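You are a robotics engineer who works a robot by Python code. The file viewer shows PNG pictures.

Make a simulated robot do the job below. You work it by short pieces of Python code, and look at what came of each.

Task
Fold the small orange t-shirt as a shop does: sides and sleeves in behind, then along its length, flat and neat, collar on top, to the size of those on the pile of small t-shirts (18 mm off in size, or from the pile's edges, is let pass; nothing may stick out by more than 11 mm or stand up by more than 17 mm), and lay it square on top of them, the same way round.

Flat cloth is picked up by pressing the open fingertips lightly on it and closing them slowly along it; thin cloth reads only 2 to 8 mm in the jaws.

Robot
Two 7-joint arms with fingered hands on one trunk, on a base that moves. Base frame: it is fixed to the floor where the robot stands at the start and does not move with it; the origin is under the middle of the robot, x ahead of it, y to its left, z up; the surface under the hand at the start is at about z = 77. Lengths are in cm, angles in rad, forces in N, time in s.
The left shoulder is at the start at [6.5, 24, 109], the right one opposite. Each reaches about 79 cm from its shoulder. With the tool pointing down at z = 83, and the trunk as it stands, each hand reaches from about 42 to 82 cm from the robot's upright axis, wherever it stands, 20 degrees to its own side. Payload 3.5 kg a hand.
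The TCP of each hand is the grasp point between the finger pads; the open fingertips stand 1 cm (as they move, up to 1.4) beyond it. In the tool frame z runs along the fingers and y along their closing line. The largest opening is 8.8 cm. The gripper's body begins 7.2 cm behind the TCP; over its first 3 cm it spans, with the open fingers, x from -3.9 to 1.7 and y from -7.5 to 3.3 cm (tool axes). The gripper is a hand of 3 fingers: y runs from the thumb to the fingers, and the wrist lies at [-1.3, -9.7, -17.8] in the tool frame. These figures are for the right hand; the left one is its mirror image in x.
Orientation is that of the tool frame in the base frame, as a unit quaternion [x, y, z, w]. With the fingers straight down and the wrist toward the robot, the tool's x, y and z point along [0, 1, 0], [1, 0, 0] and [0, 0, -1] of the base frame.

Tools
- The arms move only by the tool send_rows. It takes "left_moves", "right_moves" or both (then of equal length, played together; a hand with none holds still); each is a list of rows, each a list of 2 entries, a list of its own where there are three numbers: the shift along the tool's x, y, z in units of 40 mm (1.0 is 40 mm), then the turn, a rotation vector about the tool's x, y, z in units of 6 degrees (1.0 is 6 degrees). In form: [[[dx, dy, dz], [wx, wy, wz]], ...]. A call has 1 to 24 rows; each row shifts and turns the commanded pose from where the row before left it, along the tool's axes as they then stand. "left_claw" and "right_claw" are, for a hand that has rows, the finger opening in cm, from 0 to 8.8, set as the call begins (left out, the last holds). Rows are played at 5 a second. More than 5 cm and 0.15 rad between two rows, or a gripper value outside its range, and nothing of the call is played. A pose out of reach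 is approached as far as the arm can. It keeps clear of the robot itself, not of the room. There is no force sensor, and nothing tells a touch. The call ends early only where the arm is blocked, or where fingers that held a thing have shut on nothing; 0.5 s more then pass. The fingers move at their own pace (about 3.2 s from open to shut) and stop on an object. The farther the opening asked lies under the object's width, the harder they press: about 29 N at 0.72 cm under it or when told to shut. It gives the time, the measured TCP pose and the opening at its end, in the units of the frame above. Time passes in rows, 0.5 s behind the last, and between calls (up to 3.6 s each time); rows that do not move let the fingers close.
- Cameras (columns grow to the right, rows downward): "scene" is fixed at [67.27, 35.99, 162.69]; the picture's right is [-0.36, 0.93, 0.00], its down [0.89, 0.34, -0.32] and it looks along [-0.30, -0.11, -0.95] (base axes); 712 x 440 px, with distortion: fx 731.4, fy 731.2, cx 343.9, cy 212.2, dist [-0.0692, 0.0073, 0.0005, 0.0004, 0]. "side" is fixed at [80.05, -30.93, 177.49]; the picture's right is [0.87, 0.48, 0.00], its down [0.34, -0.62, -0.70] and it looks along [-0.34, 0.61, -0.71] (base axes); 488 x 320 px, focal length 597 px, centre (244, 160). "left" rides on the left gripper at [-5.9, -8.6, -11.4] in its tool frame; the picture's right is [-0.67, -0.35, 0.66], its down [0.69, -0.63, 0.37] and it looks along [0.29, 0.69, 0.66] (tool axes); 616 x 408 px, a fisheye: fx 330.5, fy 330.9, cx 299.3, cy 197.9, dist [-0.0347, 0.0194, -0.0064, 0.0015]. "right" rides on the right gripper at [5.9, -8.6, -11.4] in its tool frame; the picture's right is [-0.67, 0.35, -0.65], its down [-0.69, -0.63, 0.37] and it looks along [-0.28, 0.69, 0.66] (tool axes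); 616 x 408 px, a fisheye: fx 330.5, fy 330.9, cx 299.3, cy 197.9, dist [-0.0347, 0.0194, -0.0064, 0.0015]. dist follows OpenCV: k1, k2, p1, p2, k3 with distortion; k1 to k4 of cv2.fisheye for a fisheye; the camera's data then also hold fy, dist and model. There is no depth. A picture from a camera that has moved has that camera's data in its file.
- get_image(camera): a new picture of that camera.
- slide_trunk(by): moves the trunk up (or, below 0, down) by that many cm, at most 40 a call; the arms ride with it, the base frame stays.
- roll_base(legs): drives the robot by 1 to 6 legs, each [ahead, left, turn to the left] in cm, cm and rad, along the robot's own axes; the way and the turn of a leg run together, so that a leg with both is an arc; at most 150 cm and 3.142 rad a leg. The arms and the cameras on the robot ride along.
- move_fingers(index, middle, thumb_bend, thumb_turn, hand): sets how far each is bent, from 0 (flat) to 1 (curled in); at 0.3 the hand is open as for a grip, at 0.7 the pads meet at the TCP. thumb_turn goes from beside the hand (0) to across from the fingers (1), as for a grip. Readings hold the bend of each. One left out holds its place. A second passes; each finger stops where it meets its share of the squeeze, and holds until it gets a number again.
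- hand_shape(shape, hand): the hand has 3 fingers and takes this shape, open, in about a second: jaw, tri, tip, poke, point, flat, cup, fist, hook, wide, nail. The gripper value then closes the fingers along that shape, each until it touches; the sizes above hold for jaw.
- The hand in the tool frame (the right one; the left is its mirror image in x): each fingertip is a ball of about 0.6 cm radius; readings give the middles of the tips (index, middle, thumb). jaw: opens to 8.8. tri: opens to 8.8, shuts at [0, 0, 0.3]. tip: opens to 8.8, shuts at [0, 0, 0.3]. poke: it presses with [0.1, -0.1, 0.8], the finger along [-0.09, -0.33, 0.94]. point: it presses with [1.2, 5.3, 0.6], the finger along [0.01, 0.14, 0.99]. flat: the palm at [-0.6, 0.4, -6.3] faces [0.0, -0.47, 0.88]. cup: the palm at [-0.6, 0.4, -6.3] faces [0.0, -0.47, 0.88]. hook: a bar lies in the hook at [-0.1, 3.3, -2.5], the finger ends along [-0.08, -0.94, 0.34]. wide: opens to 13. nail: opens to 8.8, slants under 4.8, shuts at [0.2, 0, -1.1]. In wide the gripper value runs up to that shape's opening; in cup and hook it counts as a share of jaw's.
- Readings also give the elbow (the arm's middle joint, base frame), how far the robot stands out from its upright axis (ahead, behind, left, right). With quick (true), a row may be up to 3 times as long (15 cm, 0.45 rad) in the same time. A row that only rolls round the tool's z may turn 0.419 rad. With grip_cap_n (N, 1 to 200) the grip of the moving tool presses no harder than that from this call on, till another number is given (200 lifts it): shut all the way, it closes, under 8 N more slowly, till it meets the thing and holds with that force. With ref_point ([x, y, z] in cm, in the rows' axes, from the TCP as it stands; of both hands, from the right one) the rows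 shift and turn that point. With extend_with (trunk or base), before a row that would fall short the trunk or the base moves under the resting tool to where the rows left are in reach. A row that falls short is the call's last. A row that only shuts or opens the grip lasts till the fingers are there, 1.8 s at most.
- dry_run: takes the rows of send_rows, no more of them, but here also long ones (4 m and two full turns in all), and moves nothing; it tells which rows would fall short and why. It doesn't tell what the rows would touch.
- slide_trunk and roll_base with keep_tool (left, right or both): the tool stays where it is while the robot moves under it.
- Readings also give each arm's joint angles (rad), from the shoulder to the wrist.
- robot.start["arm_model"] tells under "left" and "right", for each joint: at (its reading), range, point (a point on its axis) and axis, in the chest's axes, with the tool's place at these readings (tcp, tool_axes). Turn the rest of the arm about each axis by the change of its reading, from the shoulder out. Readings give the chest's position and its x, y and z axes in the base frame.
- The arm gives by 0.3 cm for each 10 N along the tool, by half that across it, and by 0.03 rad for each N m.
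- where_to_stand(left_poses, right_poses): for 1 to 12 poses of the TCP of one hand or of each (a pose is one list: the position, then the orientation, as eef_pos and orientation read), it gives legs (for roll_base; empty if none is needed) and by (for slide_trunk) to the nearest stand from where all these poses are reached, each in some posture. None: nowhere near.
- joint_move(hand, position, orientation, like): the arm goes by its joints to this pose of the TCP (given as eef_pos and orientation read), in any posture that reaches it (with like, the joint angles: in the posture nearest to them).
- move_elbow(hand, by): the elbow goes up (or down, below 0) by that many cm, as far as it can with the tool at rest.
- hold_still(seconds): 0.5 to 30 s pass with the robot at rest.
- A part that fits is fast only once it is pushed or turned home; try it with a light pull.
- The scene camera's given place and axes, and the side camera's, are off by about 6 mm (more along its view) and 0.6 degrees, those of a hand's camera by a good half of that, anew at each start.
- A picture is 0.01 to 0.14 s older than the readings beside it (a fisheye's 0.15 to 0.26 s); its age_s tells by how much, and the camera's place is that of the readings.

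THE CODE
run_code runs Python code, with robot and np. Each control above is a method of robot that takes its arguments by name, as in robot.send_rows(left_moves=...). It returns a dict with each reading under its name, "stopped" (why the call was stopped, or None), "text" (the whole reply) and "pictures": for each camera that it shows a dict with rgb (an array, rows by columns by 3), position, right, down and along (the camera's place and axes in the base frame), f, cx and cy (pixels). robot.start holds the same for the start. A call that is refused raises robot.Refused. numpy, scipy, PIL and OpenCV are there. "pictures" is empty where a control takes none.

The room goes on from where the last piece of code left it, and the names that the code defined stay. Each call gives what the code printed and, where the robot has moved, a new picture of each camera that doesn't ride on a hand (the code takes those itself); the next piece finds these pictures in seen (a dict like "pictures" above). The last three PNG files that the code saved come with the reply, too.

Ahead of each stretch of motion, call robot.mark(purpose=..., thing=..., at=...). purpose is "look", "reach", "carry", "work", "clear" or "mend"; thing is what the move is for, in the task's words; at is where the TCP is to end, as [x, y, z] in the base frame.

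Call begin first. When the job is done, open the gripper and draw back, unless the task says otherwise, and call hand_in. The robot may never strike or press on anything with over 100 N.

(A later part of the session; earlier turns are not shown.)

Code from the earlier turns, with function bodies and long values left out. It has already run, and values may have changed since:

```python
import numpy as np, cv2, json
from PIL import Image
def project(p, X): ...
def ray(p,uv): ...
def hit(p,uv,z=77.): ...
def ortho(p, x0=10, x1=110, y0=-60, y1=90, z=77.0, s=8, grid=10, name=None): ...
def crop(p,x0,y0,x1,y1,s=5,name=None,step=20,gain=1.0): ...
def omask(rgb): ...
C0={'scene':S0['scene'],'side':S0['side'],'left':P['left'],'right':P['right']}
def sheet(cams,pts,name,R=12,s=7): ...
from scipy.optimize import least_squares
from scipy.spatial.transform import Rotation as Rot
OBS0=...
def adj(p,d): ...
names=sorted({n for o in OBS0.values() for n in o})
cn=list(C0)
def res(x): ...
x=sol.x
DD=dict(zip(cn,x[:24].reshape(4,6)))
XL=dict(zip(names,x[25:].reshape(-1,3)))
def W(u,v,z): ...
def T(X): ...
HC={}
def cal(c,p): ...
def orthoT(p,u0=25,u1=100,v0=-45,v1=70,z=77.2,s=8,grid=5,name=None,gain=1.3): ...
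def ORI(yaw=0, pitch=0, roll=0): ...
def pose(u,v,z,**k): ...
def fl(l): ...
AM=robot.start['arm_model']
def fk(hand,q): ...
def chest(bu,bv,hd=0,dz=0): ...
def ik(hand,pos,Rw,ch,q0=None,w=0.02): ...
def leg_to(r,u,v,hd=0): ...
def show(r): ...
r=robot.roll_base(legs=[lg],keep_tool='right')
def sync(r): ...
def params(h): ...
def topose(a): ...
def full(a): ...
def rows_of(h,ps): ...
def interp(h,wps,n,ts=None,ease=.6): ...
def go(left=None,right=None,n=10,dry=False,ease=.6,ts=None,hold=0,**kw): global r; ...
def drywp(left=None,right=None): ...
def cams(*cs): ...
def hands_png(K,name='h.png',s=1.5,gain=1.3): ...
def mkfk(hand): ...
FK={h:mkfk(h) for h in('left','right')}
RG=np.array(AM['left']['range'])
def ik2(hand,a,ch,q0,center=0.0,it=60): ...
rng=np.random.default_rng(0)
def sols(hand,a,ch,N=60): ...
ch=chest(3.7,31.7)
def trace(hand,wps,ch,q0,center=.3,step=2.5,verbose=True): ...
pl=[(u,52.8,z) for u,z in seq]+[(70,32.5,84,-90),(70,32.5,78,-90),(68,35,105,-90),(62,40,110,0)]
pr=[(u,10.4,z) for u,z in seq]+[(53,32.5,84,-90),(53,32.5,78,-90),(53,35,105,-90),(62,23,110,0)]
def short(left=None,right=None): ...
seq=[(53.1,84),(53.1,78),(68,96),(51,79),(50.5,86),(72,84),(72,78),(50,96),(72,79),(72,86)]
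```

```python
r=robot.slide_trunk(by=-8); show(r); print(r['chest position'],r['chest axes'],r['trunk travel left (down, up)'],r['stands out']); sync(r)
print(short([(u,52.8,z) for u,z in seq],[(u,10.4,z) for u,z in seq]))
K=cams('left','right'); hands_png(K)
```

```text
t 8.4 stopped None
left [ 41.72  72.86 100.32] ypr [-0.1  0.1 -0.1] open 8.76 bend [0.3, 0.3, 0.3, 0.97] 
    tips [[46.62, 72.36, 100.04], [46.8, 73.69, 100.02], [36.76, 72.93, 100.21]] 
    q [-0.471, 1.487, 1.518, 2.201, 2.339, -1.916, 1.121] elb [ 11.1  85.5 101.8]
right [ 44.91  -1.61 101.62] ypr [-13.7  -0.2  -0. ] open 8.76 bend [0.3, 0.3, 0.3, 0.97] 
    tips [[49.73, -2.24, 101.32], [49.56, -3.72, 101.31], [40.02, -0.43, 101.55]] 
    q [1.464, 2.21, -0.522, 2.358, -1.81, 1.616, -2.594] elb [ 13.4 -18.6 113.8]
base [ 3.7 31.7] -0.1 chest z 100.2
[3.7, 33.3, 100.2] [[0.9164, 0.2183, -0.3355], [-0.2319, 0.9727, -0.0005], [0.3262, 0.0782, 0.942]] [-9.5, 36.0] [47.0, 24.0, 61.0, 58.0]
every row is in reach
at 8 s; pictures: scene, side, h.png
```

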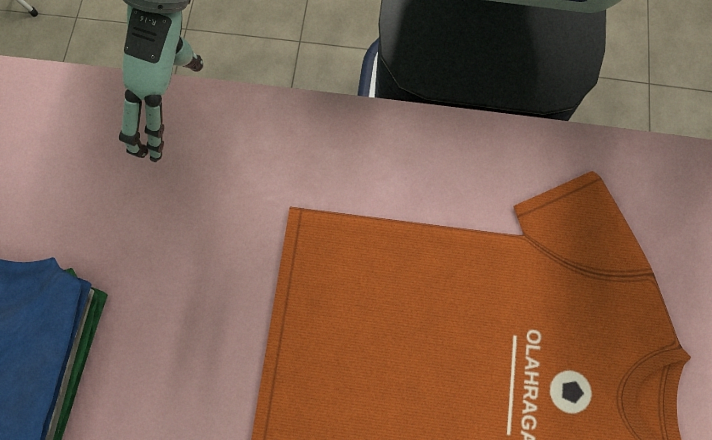

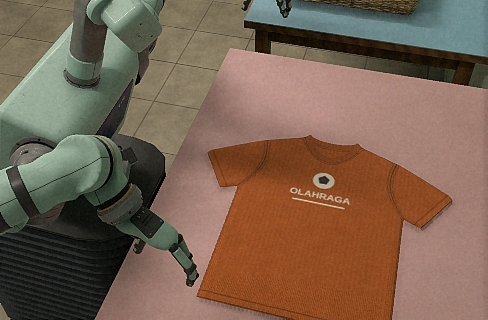

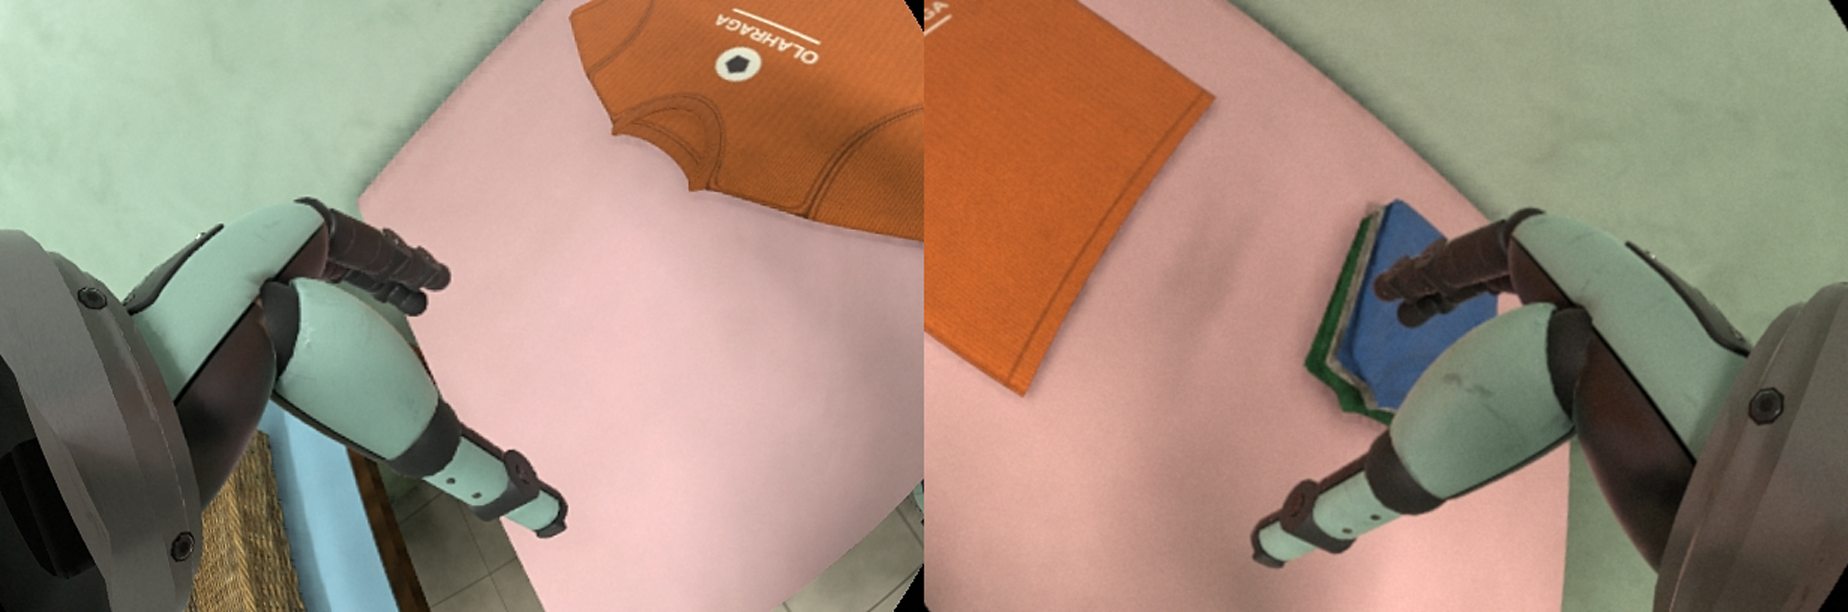

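```python
KS=[K]
robot.mark(purpose='reach',thing='orange t-shirt, near side fold line',at=[float(a) for a in W(53.1,52.6,78.3)])
go([(51,56,88),(53.1,52.6,80.5)],[(51.5,8,88),(53.1,10.4,80.5)],n=12,left_claw=3.6,right_claw=3.6)
K=cams(); KS.append(K); hands_png(K)
print(r['left_fingertips'],r['right_fingertips'])
```

```text
t 11.9 stopped None
left [53.14 52.61 80.5 ] ypr [-0.1 -0.1 -0.1] open 3.62 bend [0.54, 0.54, 0.53, 1.0] 
    tips [[55.43, 52.14, 80.24], [55.51, 53.48, 80.25], [50.69, 52.63, 80.3]] 
    q [-0.815, 2.361, 1.037, 2.295, 1.267, -1.126, 1.943] elb [ 31.7  76.5 112.1]
right [53.3  10.41 80.38] ypr [-0.2  0.3 -0. ] open 3.6 bend [0.54, 0.54, 0.54, 1.0] 
    tips [[55.78, 10.95, 80.15], [55.7, 9.56, 80.04], [50.87, 10.4, 80.18]] 
    q [1.223, 1.384, -0.86, 2.421, -2.787, 1.714, -2.3] elb [ 33.2 -17.7  98.3]
base [ 3.7 31.7] -0.1 chest z 100.31
  err left [0.04 0.01 0.  ]
  err right [ 0.2   0.01 -0.12]
[[-0.46, 2.29, 0.26], [0.88, 2.37, 0.25], [0.02, -2.45, 0.2]] [[0.54, 2.47, 0.24], [-0.85, 2.4, 0.35], [-0.02, -2.43, 0.19]]
at 12 s; pictures: scene, side, h.png
```

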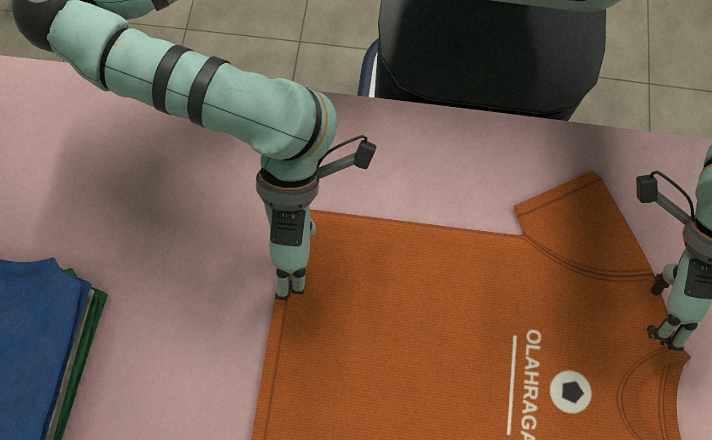

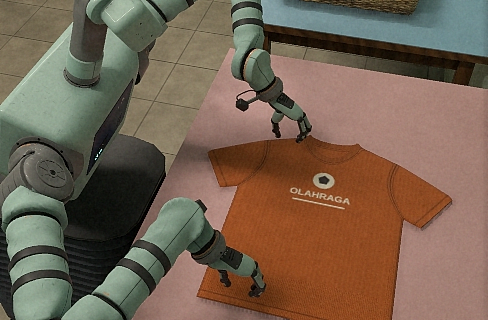

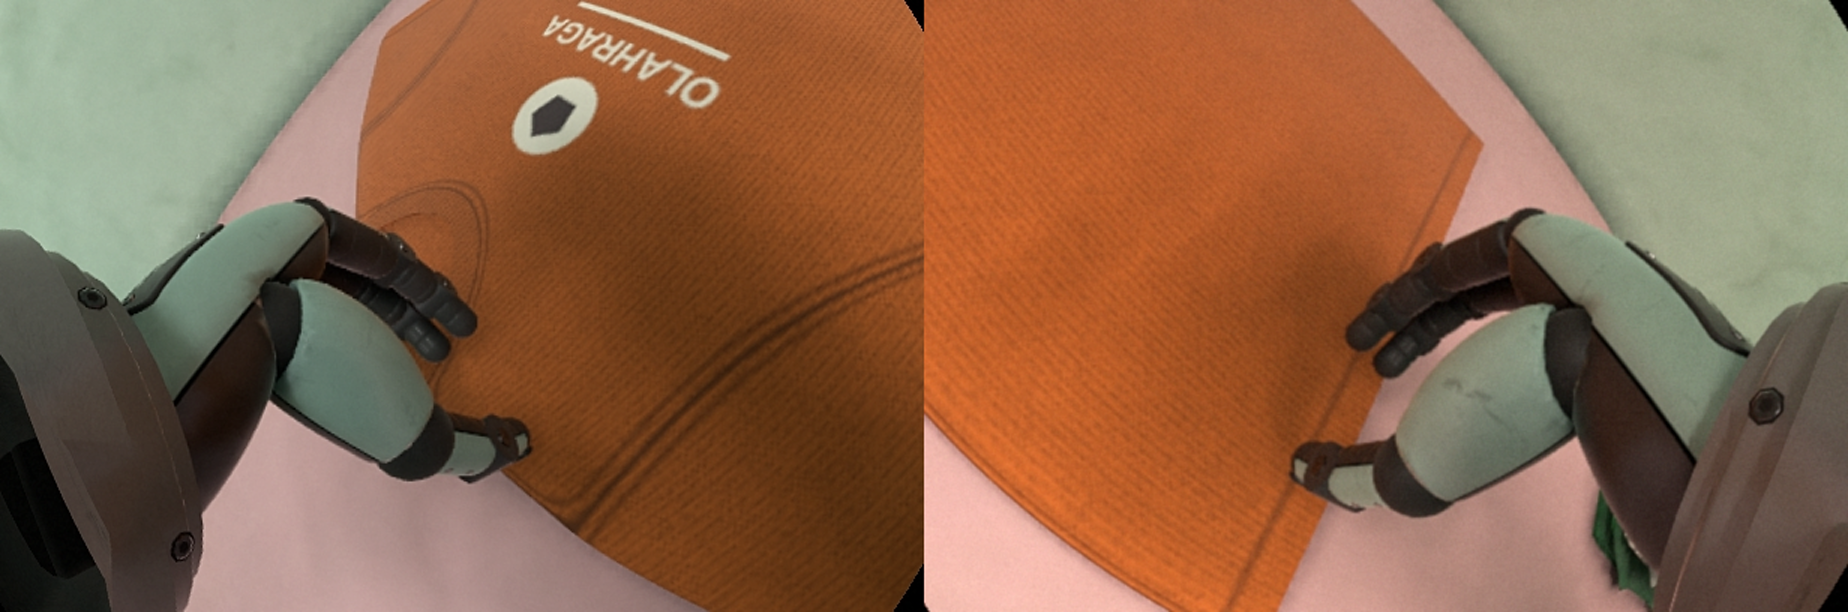

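```python
pts={n:XL[n] for n in names if n[0]!='P'}
sheet({'la':KS[0]['left'],'ra':KS[0]['right'],'lb':KS[1]['left'],'rb':KS[1]['right']},pts,'a.png',R=16,s=6)
def mark_tips(p,r,h):
    Rm=Rot.from_quat(r[h+'_orientation']).as_matrix(); X=np.array(r[h+'_eef_pos'])+np.array(r[h+'_fingertips'])@Rm.T
    uv=project(p,X); c=uv.mean(0).astype(int); x0,y0=max(0,c[0]-80),max(0,c[1]-80)
    im=crop(p,x0,y0,x0+160,y0+160,5,gain=2)
    for q,x in zip(uv,X):
        rad=p['f']*.6/np.linalg.norm(x-p['position'])*5
        cv2.circle(im,(int((q[0]-x0+.5)*5),int((q[1]-y0+.5)*5)),int(rad),(0,255,0),1)
    return im
Image.fromarray(np.hstack([mark_tips(K['left'],r,'left'),mark_tips(K['right'],r,'right')])).save('b.png')
```

```text
at 12 s; pictures: a.png, b.png
```

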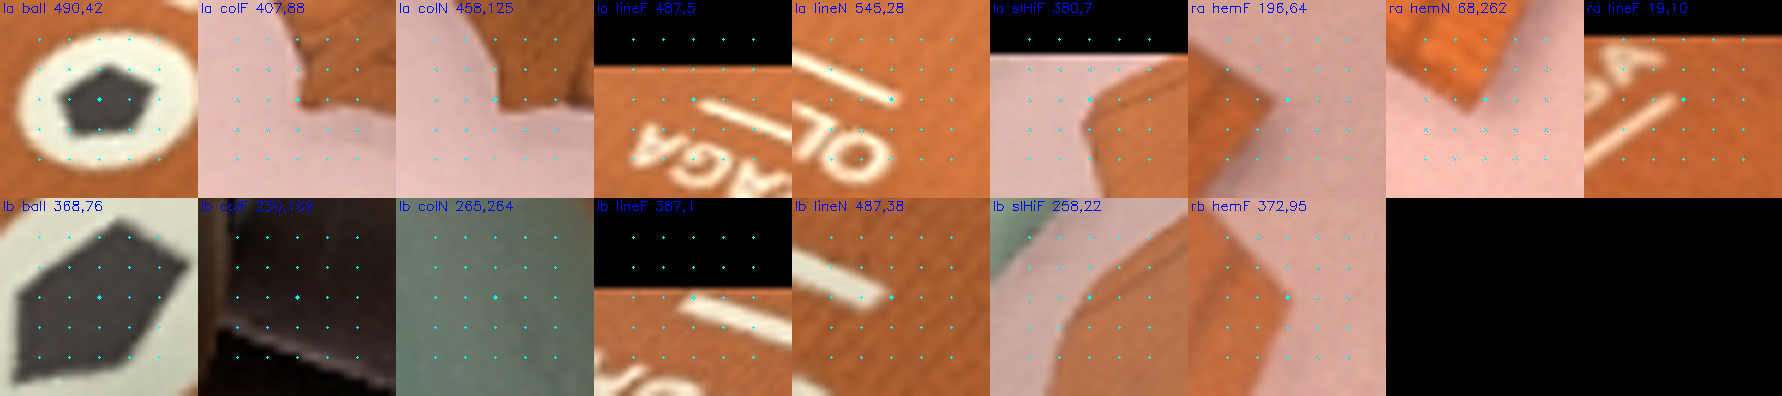

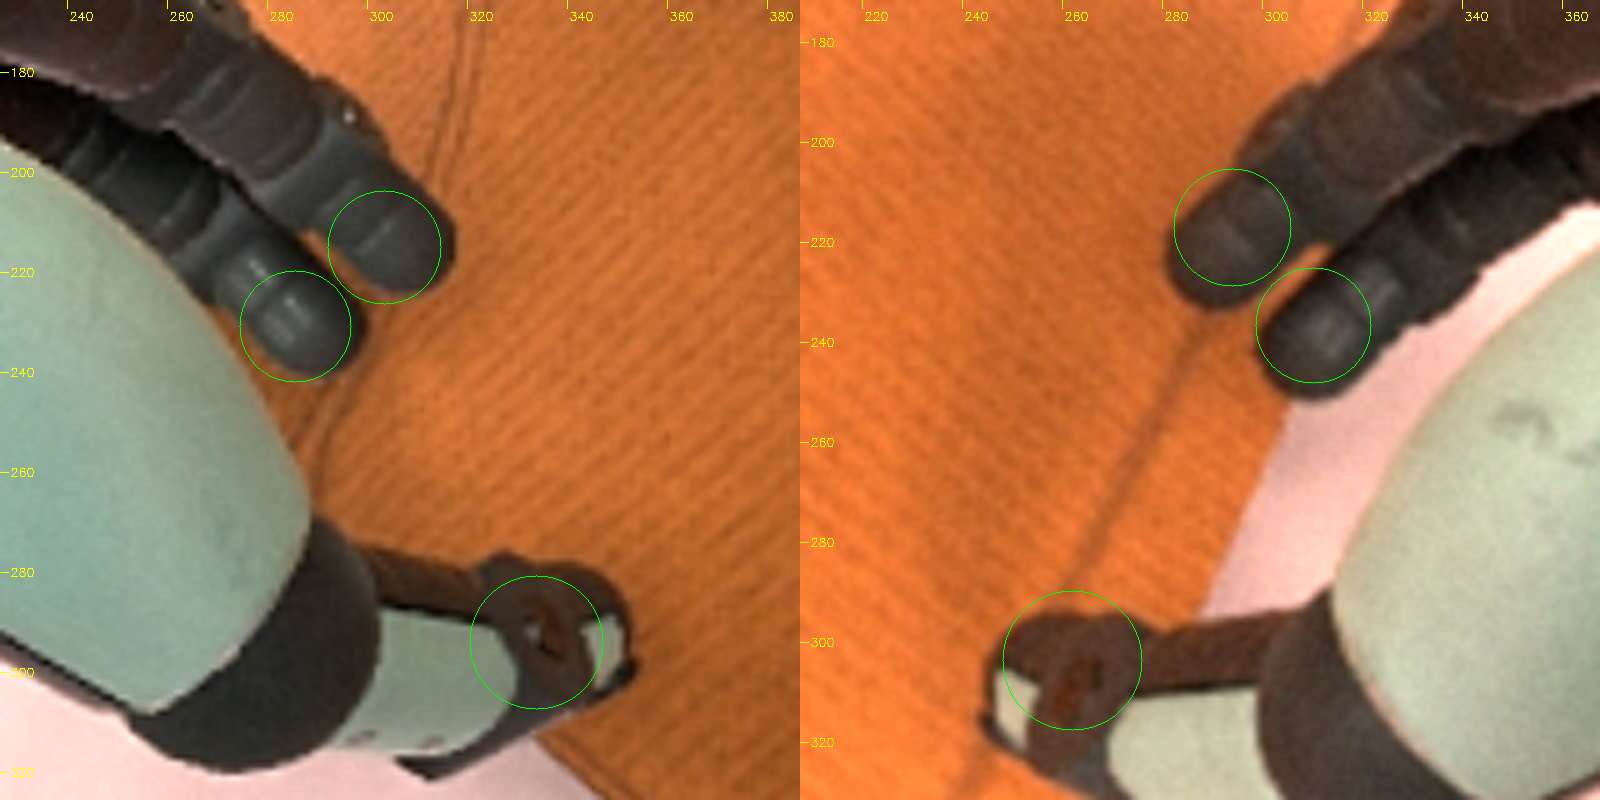

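```python
def uncal(c,p):
    # approximate inverse of cal (small corrections)
    q=dict(p)
    B=np.array([p[k] for k in('right','down','along')])
    d=DD[c] if c in('scene','side') else np.r_[B.T@HC[c][:3],B.T@HC[c][3:]]
    return adj(p,-d)
VIEWS=[(c,C0[c],OBS0[c]) for c in C0]
VIEWS+=[('left',uncal('left',KS[0]['left']),dict(ball=(491,42.5),colF=(407.3,89.7),colN=(458.8,127.2),lineF=(488,5.7),lineN=(546.5,28.3))),
('right',uncal('right',KS[0]['right']),dict(hemF=(194.2,64.3),hemN=(65.2,264.7),lineF=(17.7,9.8))),
('left',uncal('left',KS[1]['left']),dict(ball=(367,77.3),lineF=(385.8,1.7),lineN=(485,38.8))),
('right',uncal('right',KS[1]['right']),dict(hemF=(373,95)))]
def tipsW(r,h):
    Rm=Rot.from_quat(r[h+'_orientation']).as_matrix(); return np.array(r[h+'_eef_pos'])+np.array(r[h+'_fingertips'])@Rm.T
KNOWN=[('left',uncal('left',KS[1]['left']),tipsW(r,'left')[:2],[(306,214),(288.5,230)]),('right',uncal('right',KS[1]['right']),tipsW(r,'right')[:2],[(292.3,221.5),(310.3,240)])]
def calx(c,p,d):
    if c in('scene','side'): return adj(p,d)
    B=np.array([p[k] for k in('right','down','along')]); return adj(p,np.r_[B.T@d[:3],B.T@d[3:]])
def res(x):
    D=dict(zip(cn,x[:24].reshape(4,6))); X=x[25:].reshape(-1,3); z=x[24]; o=[]
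    for i,c in enumerate(cn):
        s=1 if i<2 else .55
        o+=list(D[c][:3]/(.4*s))+list(D[c][3:]/(np.radians(.4)*s))
    for c,p,ob in VIEWS:
        q=calx(c,p,D[c])
        for n,uv in ob.items(): o+=list((project(q,X[names.index(n)])-uv)/(1.2 if n[0]=='P' else (.5 if c in('scene','side') else .9)))
    for c,p,Xk,uv in KNOWN: o+=list(((project(calx(c,p,D[c]),Xk)-uv)/1.5).ravel())
    for j,n in enumerate(names):
        if n[0]!='P': o.append((X[j,2]-z)/.08)
    return np.array(o)
sol=least_squares(res,x); x=sol.x; cov=np.linalg.inv(sol.jac.T@sol.jac)
print('cost',sol.cost,len(sol.fun)-len(x),'z',x[24],np.sqrt(cov[24,24]))
D=dict(zip(cn,x[:24].reshape(4,6)))
for c in cn: print(c,np.round(D[c][:3],2),np.round(np.degrees(D[c][3:]),2))
DD.update({c:D[c] for c in('scene','side')}); HC.update({c:D[c] for c in('left','right')})
XL=dict(zip(names,x[25:].reshape(-1,3)))
for n in names: print(n,np.round(T(XL[n]),2))
```

```text
cost 27.87193281528606 86 z 77.3435660295086 0.1368519551594529
scene [ 0.29 -0.29  0.86] [-0.15  0.17  0.42]
side [-0.15  0.27 -0.32] [-0.3  -0.15  0.09]
left [-0.09  0.21 -0.49] [-0.19 -0.11 -0.16]
right [ 0.04 -0.24  0.45] [-0.04  0.1  -0.01]
Pbc [ 56.87 -17.76  82.01]
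Pbl [ 59.29 -12.75  81.51]
Pbs [ 59.56 -13.53  82.7 ]
Pgc [ 57.03 -17.05  77.94]
Pgs [ 59.56 -12.02  77.48]
ball [63.36 43.99 77.37]
colF [69.06 58.09 77.3 ]
colN [57.48 58.03 77.31]
hemF [81.75  8.07 77.37]
hemN [45.28  7.95 77.27]
lineF [69.15 37.   77.38]
lineN [57.65 36.92 77.37]
pitF [81.77 37.36 77.34]
pitN [45.02 37.2  77.32]
slHiF [91.47 45.7  77.34]
slHiN [35.28 45.5  77.34]
slLoF [85.53 35.98 77.37]
slLoN [41.46 35.67 77.38]
at 12 s; pictures: none, as the robot has not moved
```

```python
go([(53.1,52.7,78.0)],[(52.95,10.5,78.1)],n=5)
print(r['left_fingertips'],r['right_fingertips'])
K=cams('left','right'); hands_png(K)
```

```text
t 13.4 stopped None
left [53.1  52.67 78.15] ypr [-0.1  0.1 -0.1] open 3.64 bend [0.54, 0.54, 0.53, 1.0] 
    tips [[55.39, 52.2, 77.89], [55.47, 53.54, 77.9], [50.52, 52.64, 77.97]] 
    q [-0.878, 2.396, 1.011, 2.285, 1.154, -1.098, 2.011] elb [ 32.7  76.1 111.4]
right [53.15 10.51 78.13] ypr [-0.2  0.3 -0. ] open 3.64 bend [0.54, 0.54, 0.53, 1.0] 
    tips [[55.63, 11.04, 77.9], [55.55, 9.65, 77.79], [50.8, 10.52, 77.88]] 
    q [1.178, 1.358, -0.901, 2.414, -2.859, 1.684, -2.271] elb [ 33.1 -17.6  97. ]
base [ 3.7 31.7] -0.1 chest z 100.34
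  err left [ 0.   -0.03  0.15]
  err right [0.2  0.01 0.03]
[[-0.46, 2.29, 0.26], [0.88, 2.37, 0.25], [-0.03, -2.58, 0.18]] [[0.54, 2.47, 0.24], [-0.85, 2.4, 0.35], [0.0, -2.35, 0.24]]
at 13 s; pictures: scene, side, h.png
```

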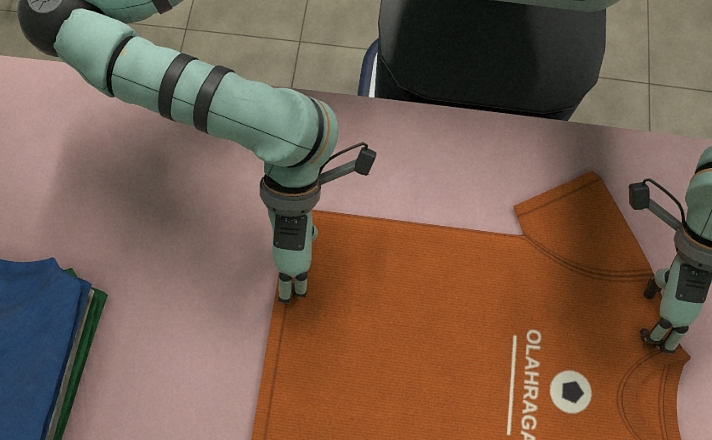

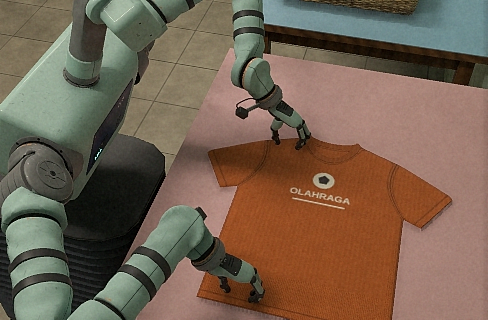

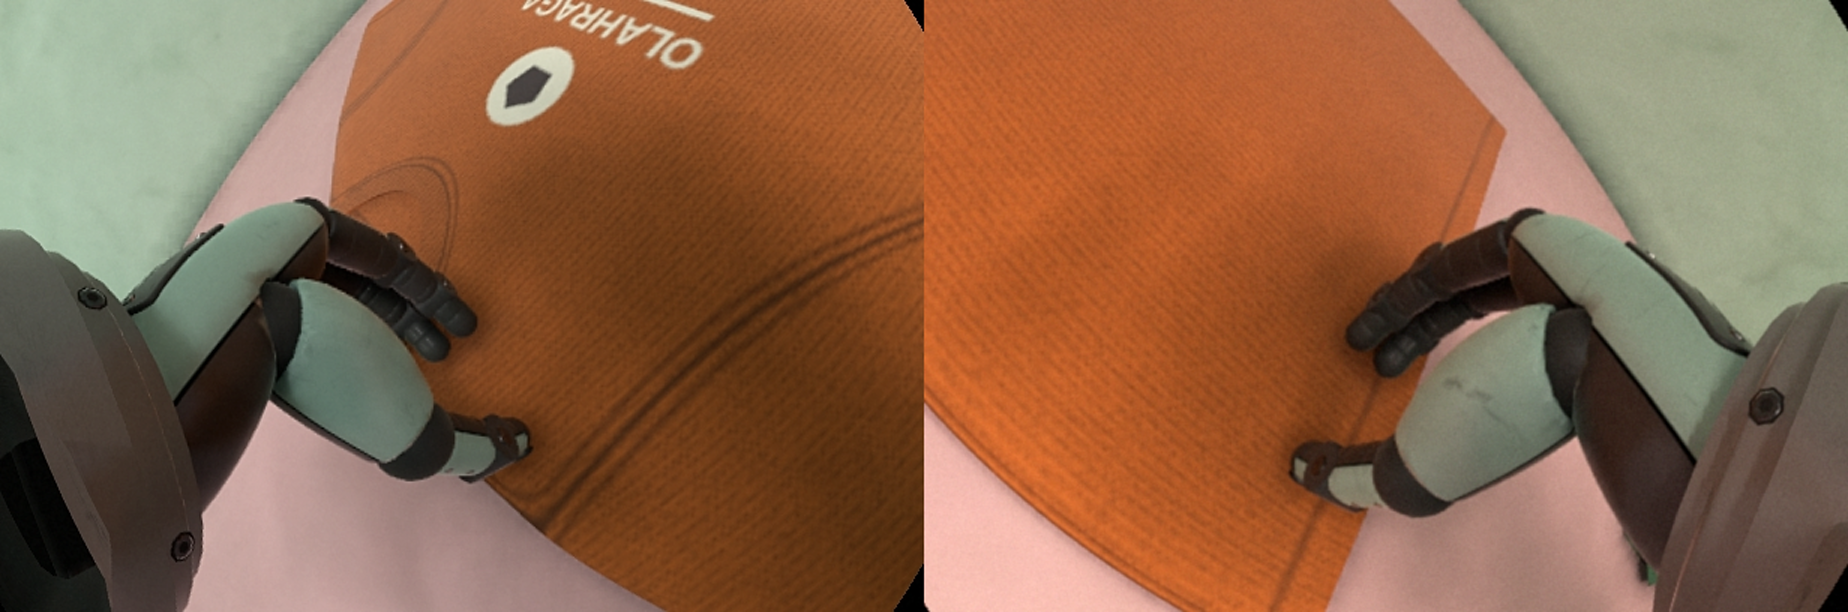

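```python
go([(53.1,52.7,77.82)],[(52.95,10.5,77.9)],n=1)
print(r['left_fingertips'],r['right_fingertips'])
```

```text
t 14.1 stopped None
left [53.08 52.65 78.15] ypr [-0.1  0.4 -0.1] open 3.56 bend [0.54, 0.53, 0.53, 1.0] 
    tips [[55.48, 52.14, 77.89], [55.45, 53.53, 77.91], [50.59, 52.65, 77.93]] 
    q [-0.88, 2.398, 1.009, 2.283, 1.145, -1.098, 2.018] elb [ 32.8  76.1 111.3]
right [53.12 10.52 78.13] ypr [-0.1  0.5 -0.1] open 3.52 bend [0.53, 0.53, 0.53, 1.0] 
    tips [[55.53, 11.02, 77.77], [55.52, 9.66, 77.8], [50.78, 10.52, 77.87]] 
    q [1.176, 1.358, -0.902, 2.412, -2.862, 1.681, -2.269] elb [ 33.1 -17.6  97. ]
base [ 3.7 31.7] -0.1 chest z 100.35
  err left [-0.02 -0.05  0.33]
  err right [0.17 0.02 0.23]
[[-0.51, 2.4, 0.28], [0.88, 2.37, 0.25], [-0.01, -2.49, 0.2]] [[0.51, 2.4, 0.38], [-0.85, 2.4, 0.35], [0.0, -2.35, 0.24]]
at 14 s; pictures: scene, side
```

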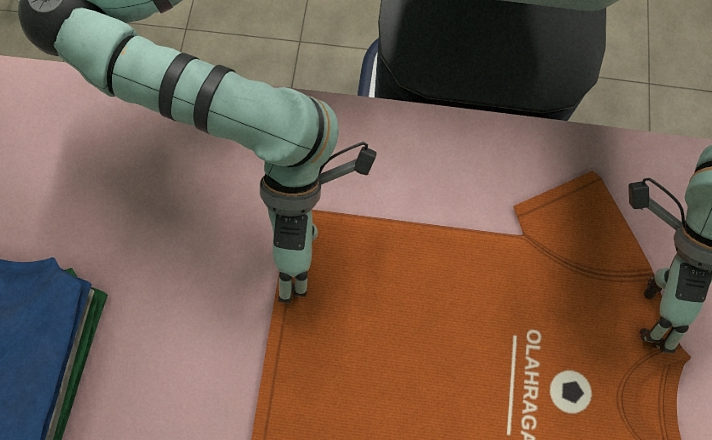

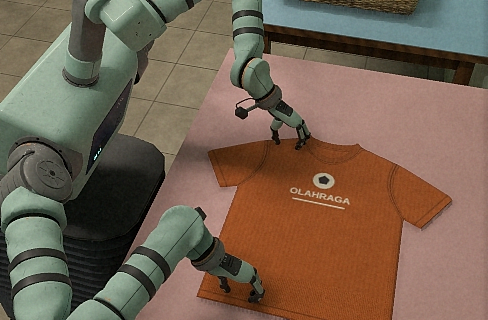

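```python
robot.mark(purpose='work',thing='orange t-shirt, near side folded in behind',at=[float(a) for a in W(51.5,52.8,79)])
go([(53.1,52.7,77.87)],[(52.95,10.5,77.87)],n=1,hold=8,left_claw=0,right_claw=0)
print(r['left_fingertips'],r['right_fingertips'])
K=cams('left','right'); hands_png(K)
```

```text
t 17.7 stopped None
left [53.11 52.69 78.15] ypr [-0.1  0.1 -0.1] open 0.0 bend [0.7, 0.7, 0.71, 1.0] 
    tips [[53.83, 52.19, 77.85], [53.54, 53.68, 77.87], [52.57, 52.62, 77.9]] 
    q [-0.876, 2.398, 1.009, 2.283, 1.154, -1.096, 2.011] elb [ 32.8  76.1 111.4]
right [53.13 10.54 78.11] ypr [-0.1  0.4  0. ] open 0.0 bend [0.71, 0.72, 0.67, 1.0] 
    tips [[53.54, 11.02, 77.96], [53.03, 9.54, 77.84], [52.34, 10.63, 77.99]] 
    q [1.178, 1.358, -0.902, 2.412, -2.862, 1.682, -2.269] elb [ 33.1 -17.6  97. ]
base [ 3.7 31.7] -0.1 chest z 100.32
  err left [ 0.01 -0.01  0.28]
  err right [0.18 0.04 0.24]
[[-0.5, 0.72, 0.3], [0.99, 0.43, 0.28], [-0.07, -0.54, 0.25]] [[0.48, 0.41, 0.15], [-1.0, -0.1, 0.27], [0.09, -0.79, 0.11]]
at 18 s; pictures: scene, side, h.png
```

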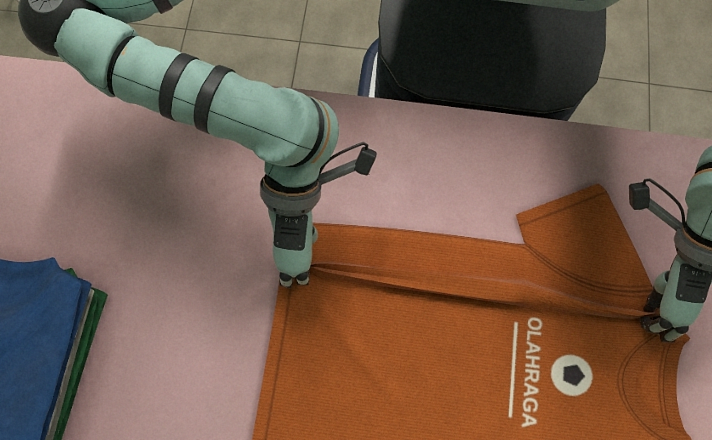

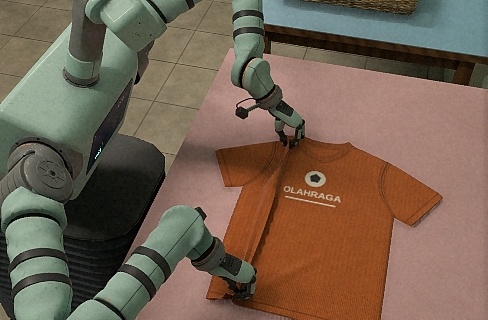

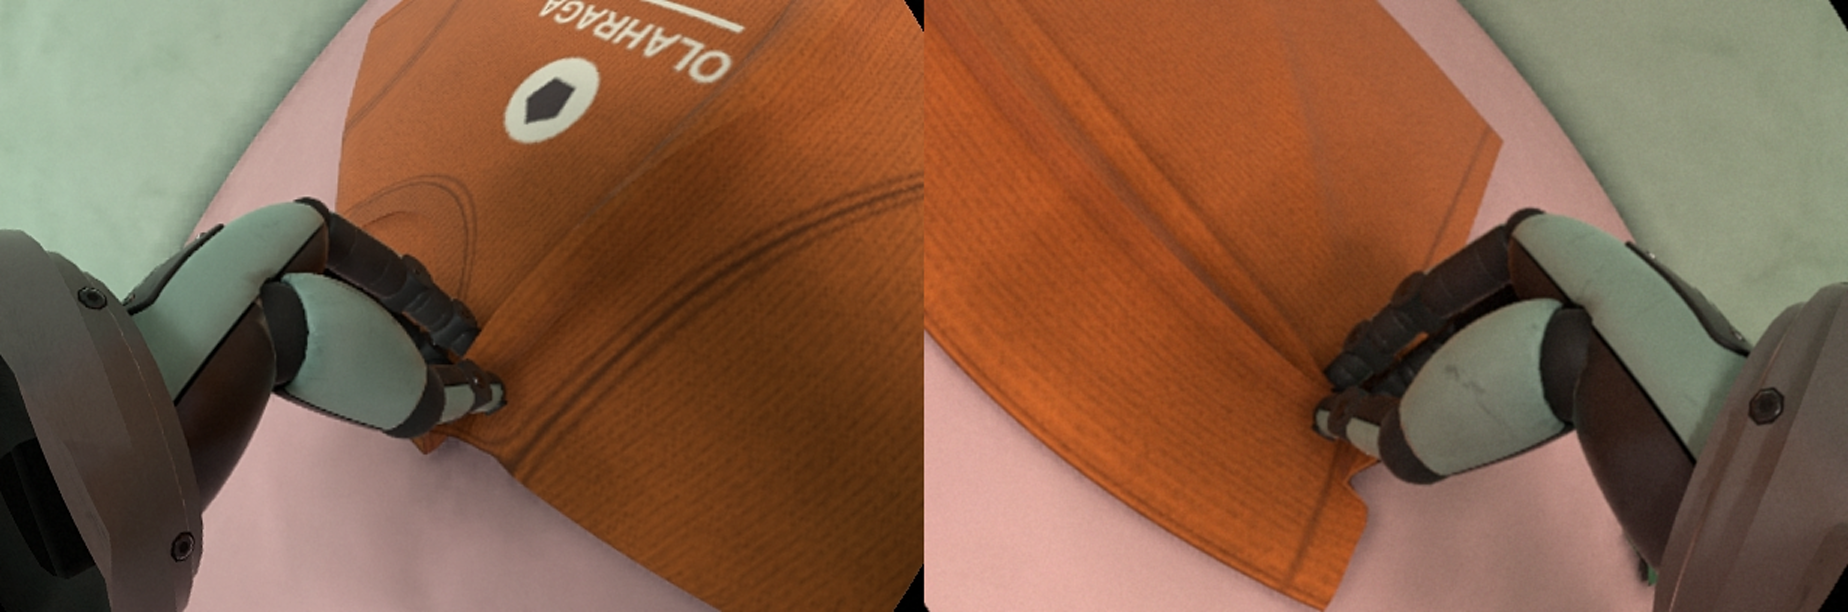

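```python
go([(53.4,52.8,80),(56,53.0,84.5)],[(53.3,10.4,80),(55.9,10.2,84.5)],n=7,ease=.4)
K=cams(); hands_png(K)
```

```text
t 20.1 stopped None
left [56.02 52.97 84.48] ypr [-0.1 -0.1 -0.1] open 0.0 bend [0.7, 0.7, 0.71, 1.0] 
    tips [[56.72, 52.35, 84.18], [56.46, 53.96, 84.2], [55.42, 52.88, 84.17]] 
    q [-0.733, 2.351, 1.072, 2.183, 1.461, -1.114, 1.751] elb [ 31.1  76.5 113.3]
right [56.05 10.18 84.49] ypr [-0.2  0.3 -0. ] open 0.0 bend [0.71, 0.72, 0.68, 1.0] 
    tips [[56.48, 10.73, 84.25], [55.97, 9.24, 84.03], [55.33, 10.32, 84.24]] 
    q [1.339, 1.386, -0.827, 2.318, -2.656, 1.731, -2.402] elb [ 34.1 -17.1 100.2]
base [ 3.7 31.7] -0.1 chest z 100.36
  err left [ 0.02 -0.03 -0.02]
  err right [ 0.15 -0.02 -0.01]
at 20 s; pictures: scene, side, h.png
```

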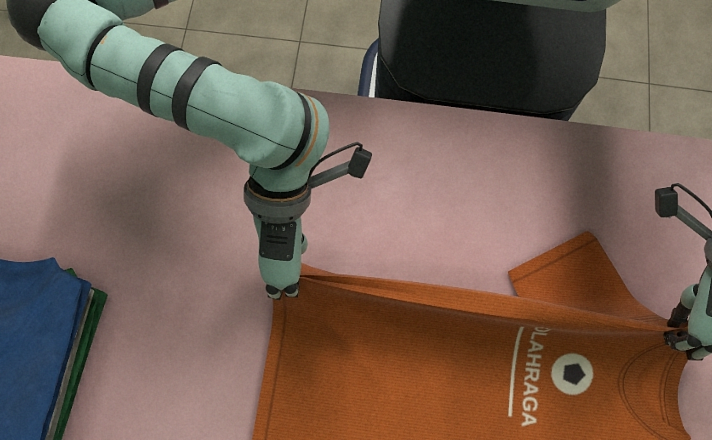

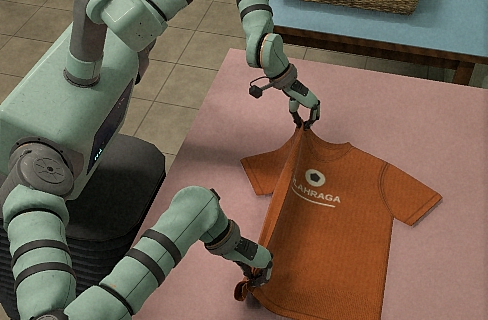

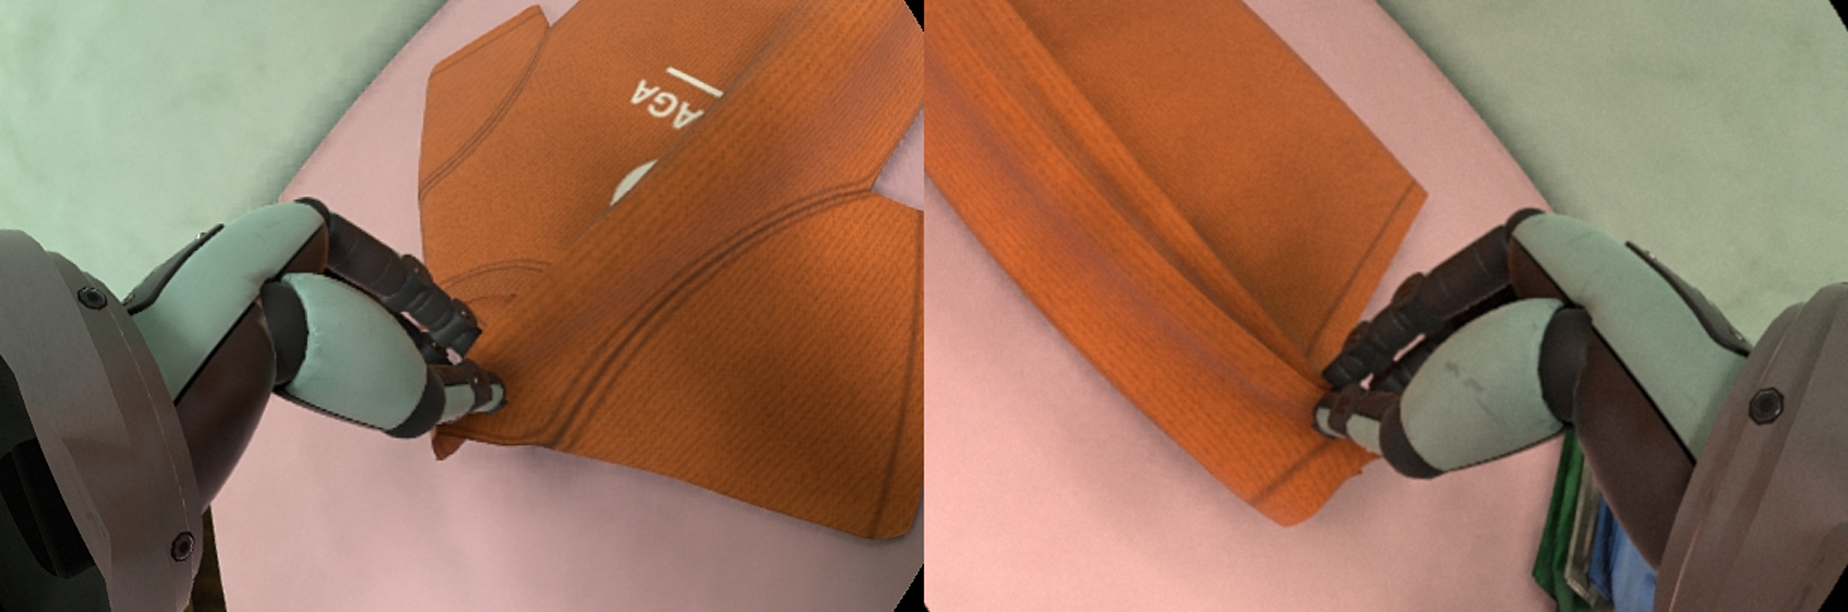

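```python
go([(62,53.05,90.8),(69.5,53.1,95.5)],[(61.9,10.15,90.8),(69.4,10.1,95.5)],n=12,ease=.6)
K=cams(); hands_png(K)
crop(K['side'],170,60,470,320,4,'a.png',gain=1.4)
```

```text
t 23.0 stopped None
left [68.71 53.2  95.13] ypr [-0.1 -0.1 -0.1] open 0.0 bend [0.7, 0.7, 0.71, 1.0] 
    tips [[69.41, 52.58, 94.83], [69.14, 54.19, 94.85], [68.11, 53.1, 94.82]] 
    q [-0.948, 2.55, 1.538, 1.513, 1.855, -1.332, 1.239] elb [ 36.   72.3 111.8]
right [69.46 10.09 95.55] ypr [-0.2  0.2 -0. ] open 0.0 bend [0.71, 0.72, 0.68, 1.0] 
    tips [[69.88, 10.65, 95.31], [69.37, 9.15, 95.09], [68.73, 10.24, 95.3]] 
    q [1.829, 1.215, -1.065, 1.672, -2.391, 1.67, -2.747] elb [ 40.  -11.2 106.5]
base [ 3.7 31.7] -0.1 chest z 100.33
  err left [-0.79  0.1  -0.37]
  err right [ 0.06 -0.01  0.05]
at 24 s; pictures: scene, side, h.png, a.png
```

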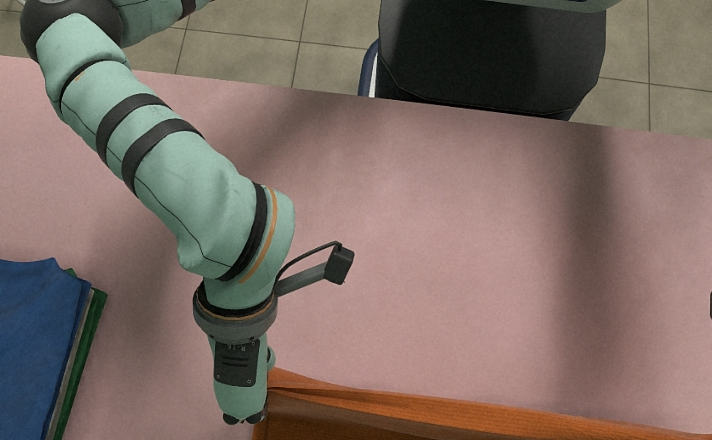

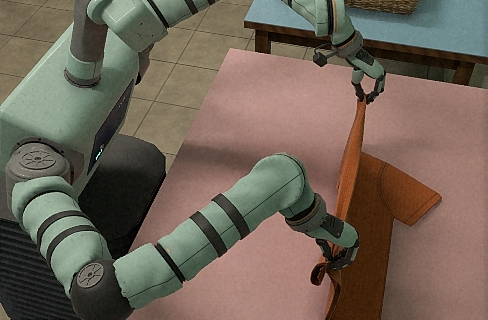

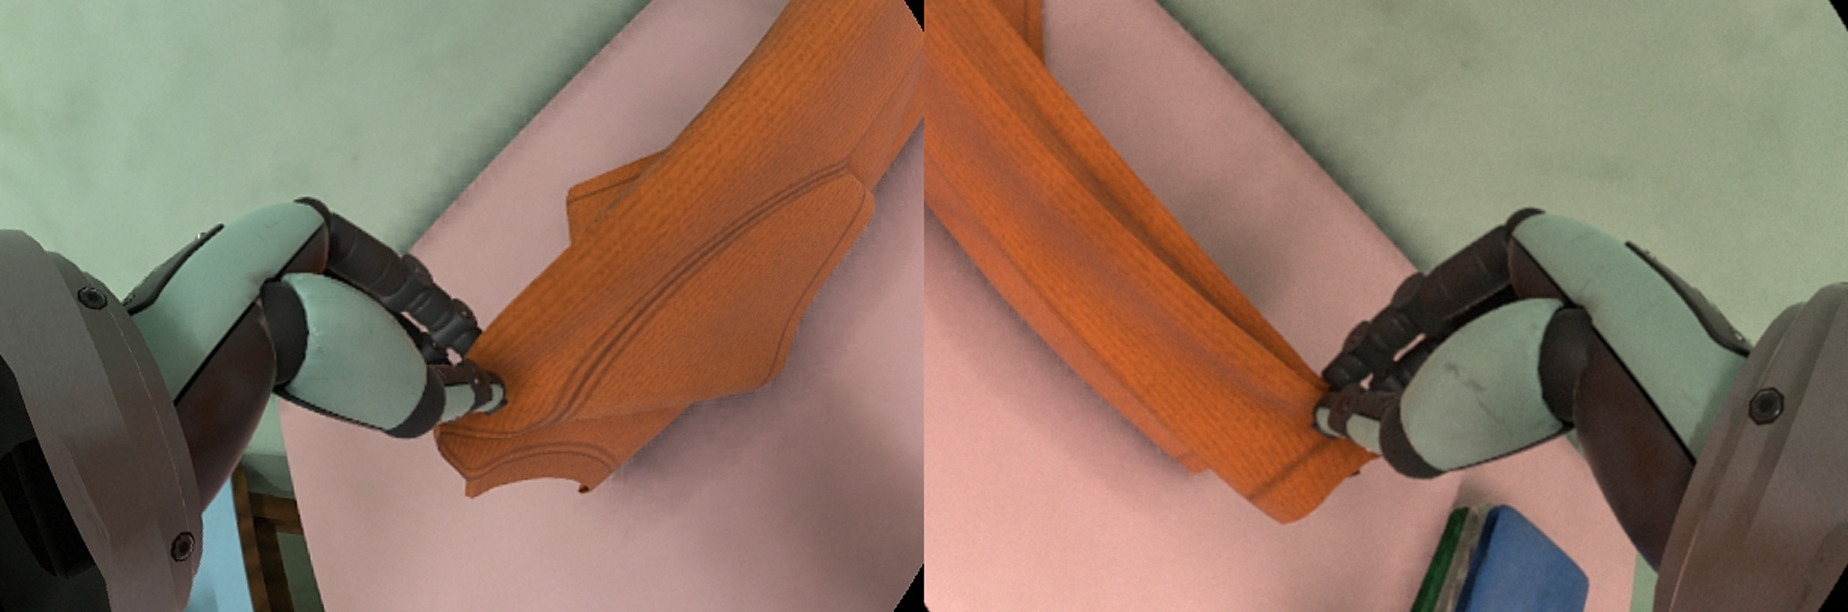

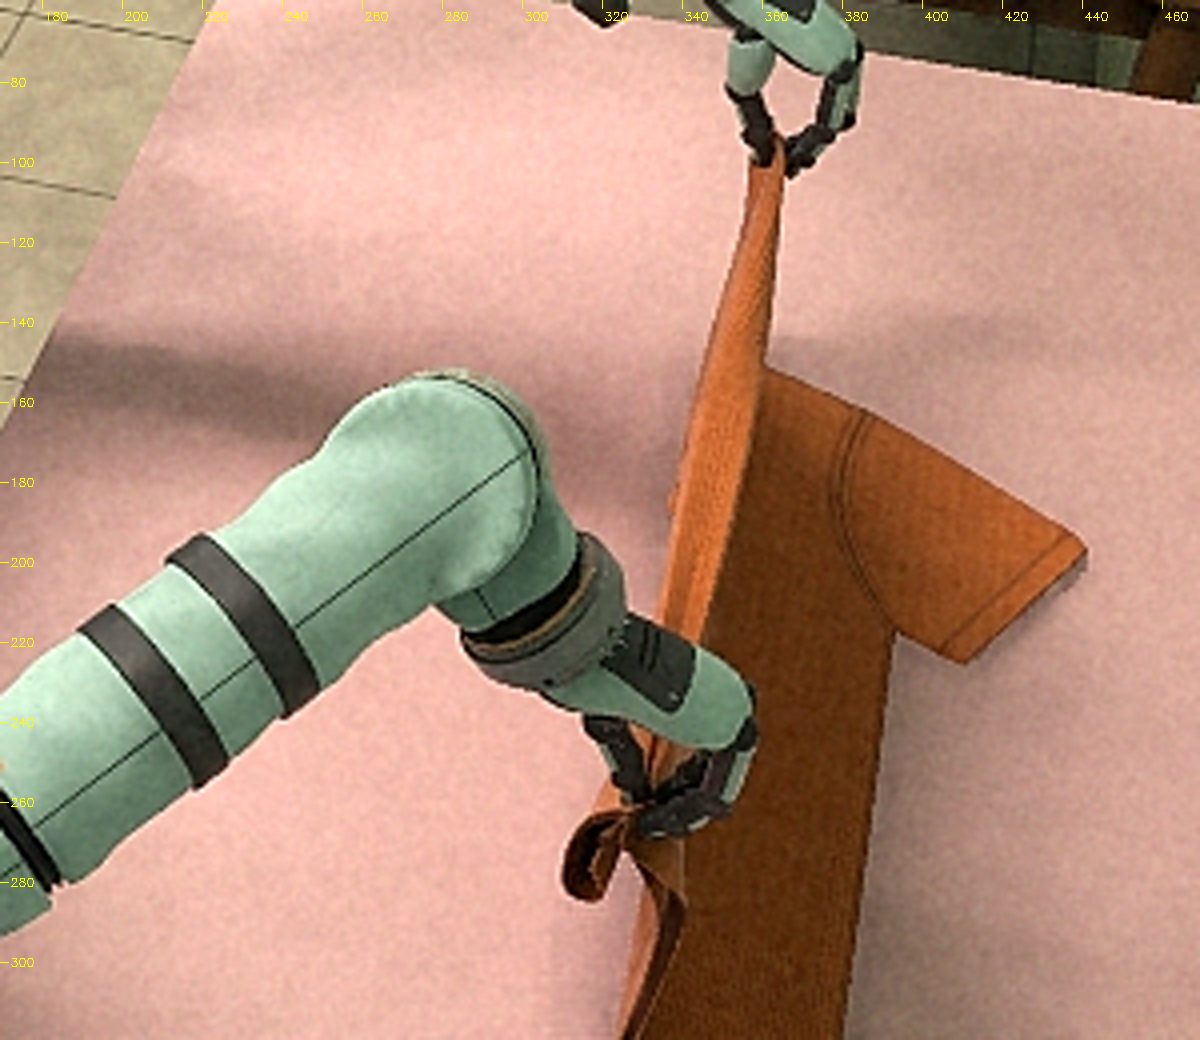

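```python
print(r['text'][:200]); print([l for l in r['text'].split('\n') if 'short' in l or 'reach' in l])
print(robot.dry_run(left_moves=[[[0,0,0],[0,0,0]]],right_moves=[[[0,0,0],[0,0,0]]])['text'])
print(np.round(tipsW(r,'left'),1),np.round(tipsW(r,'right'),1))
sync(r)
for uf,pf in[(51,0),(49,0),(48,-10),(47,-15),(46,-20)]:
    L=[(66.5,53.1,92.8,0,0,0),(55,53.1,83.3,0,pf*.6,0),(uf+2.5,53.1,80.2,0,pf,0),(uf,53.1,79.3,0,pf,0)]
    Rr=[(a[0],10.1)+a[2:] for a in L]
    print(uf,pf); go(L,Rr,n=20,dry=True)
```

```text
t: 23.0
left_eef_pos: [54.39, 67.77, 95.13]
left_orientation: [0.62, 0.785, -0.001, 0.0]
left_opening: 0.0
left_shape: jaw
left_bend: [0.7, 0.7, 0.71, 1.0]
left_fingertips: [[-0.62, 0.7, 0.3], [0.99, 
['left hand out of reach, approached as far as the arm can: row 12 (row 12: joint 2 at its end (1 is at the shoulder); short by 0.6 cm and 0.0 rad)']
every row is in reach
left fingertips at the last pose, as now bent (base frame): [[55.2, 67.3, 94.8], [54.6, 68.8, 94.8], [53.8, 67.5, 94.8]]
right fingertips at the last pose, as now bent (base frame): [[65.5, 26.6, 95.3], [65.3, 25.1, 95.2], [64.5, 26.0, 95.4]]
[[55.2 67.3 94.8]
 [54.6 68.8 94.8]
 [53.8 67.5 94.8]] [[65.5 26.7 95.3]
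 [65.3 25.1 95.1]
 [64.4 26.  95.3]]
51 0
every row is in reach
left fingertips at the last pose, as now bent (base frame): [[38.0, 63.1, 78.9], [37.5, 64.6, 78.9], [36.7, 63.3, 78.9]]
right fingertips at the last pose, as now bent (base frame): [[47.6, 22.3, 79.0], [47.4, 20.8, 78.9], [46.6, 21.6, 79.1]]
49 0
right hand would fall short: row 19, 20 (row 19: joint 4, 5 at its end (1 is at the shoulder); short by 0.5 cm and 0.0 rad; another posture of the arm reaches the last pose; with extend_with the robot looks for a place from which the rows are in reach)
left fingertips at the last pose, as now bent (base frame): [[36.1, 62.6, 79.0], [35.5, 64.1, 79.0], [34.7, 62.8, 79.0]]
right fingertips at the last pose, as now bent (base frame): [[45.6, 21.8, 79.0], [45.4, 20.3, 78.9], [44.6, 21.2, 79.1]]
48 -10
every row is in reach
left fingertips at the last pose, as now bent (base frame): [[35.0, 62.3, 78.8], [34.5, 63.8, 78.9], [33.7, 62.5, 79.1]]
right fingertips at the last pose, as now bent (base frame): [[44.5, 21.6, 79.0], [44.4, 20.1, 79.0], [43.6, 20.9, 79.3]]
47 -15
every row is in reach
left fingertips at the last pose, as now bent (base frame): [[34.1, 62.1, 78.8], [33.5, 63.6, 78.8], [32.7, 62.3, 79.1]]
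right fingertips at the last pose, as now bent (base frame): [[43.6, 21.3, 78.9], [43.4, 19.8, 79.0], [42.7, 20.7, 79.3]]
46 -20
every row is in reach
left fingertips at the last pose, as now bent (base frame): [[33.0, 61.8, 78.7], [32.5, 63.4, 78.8], [31.7, 62.0, 79.2]]
right fingertips at the last pose, as now bent (base frame): [[42.6, 21.1, 78.9], [42.4, 19.6, 79.0], [41.7, 20.4, 79.4]]
at 24 s; pictures: scene, side
```

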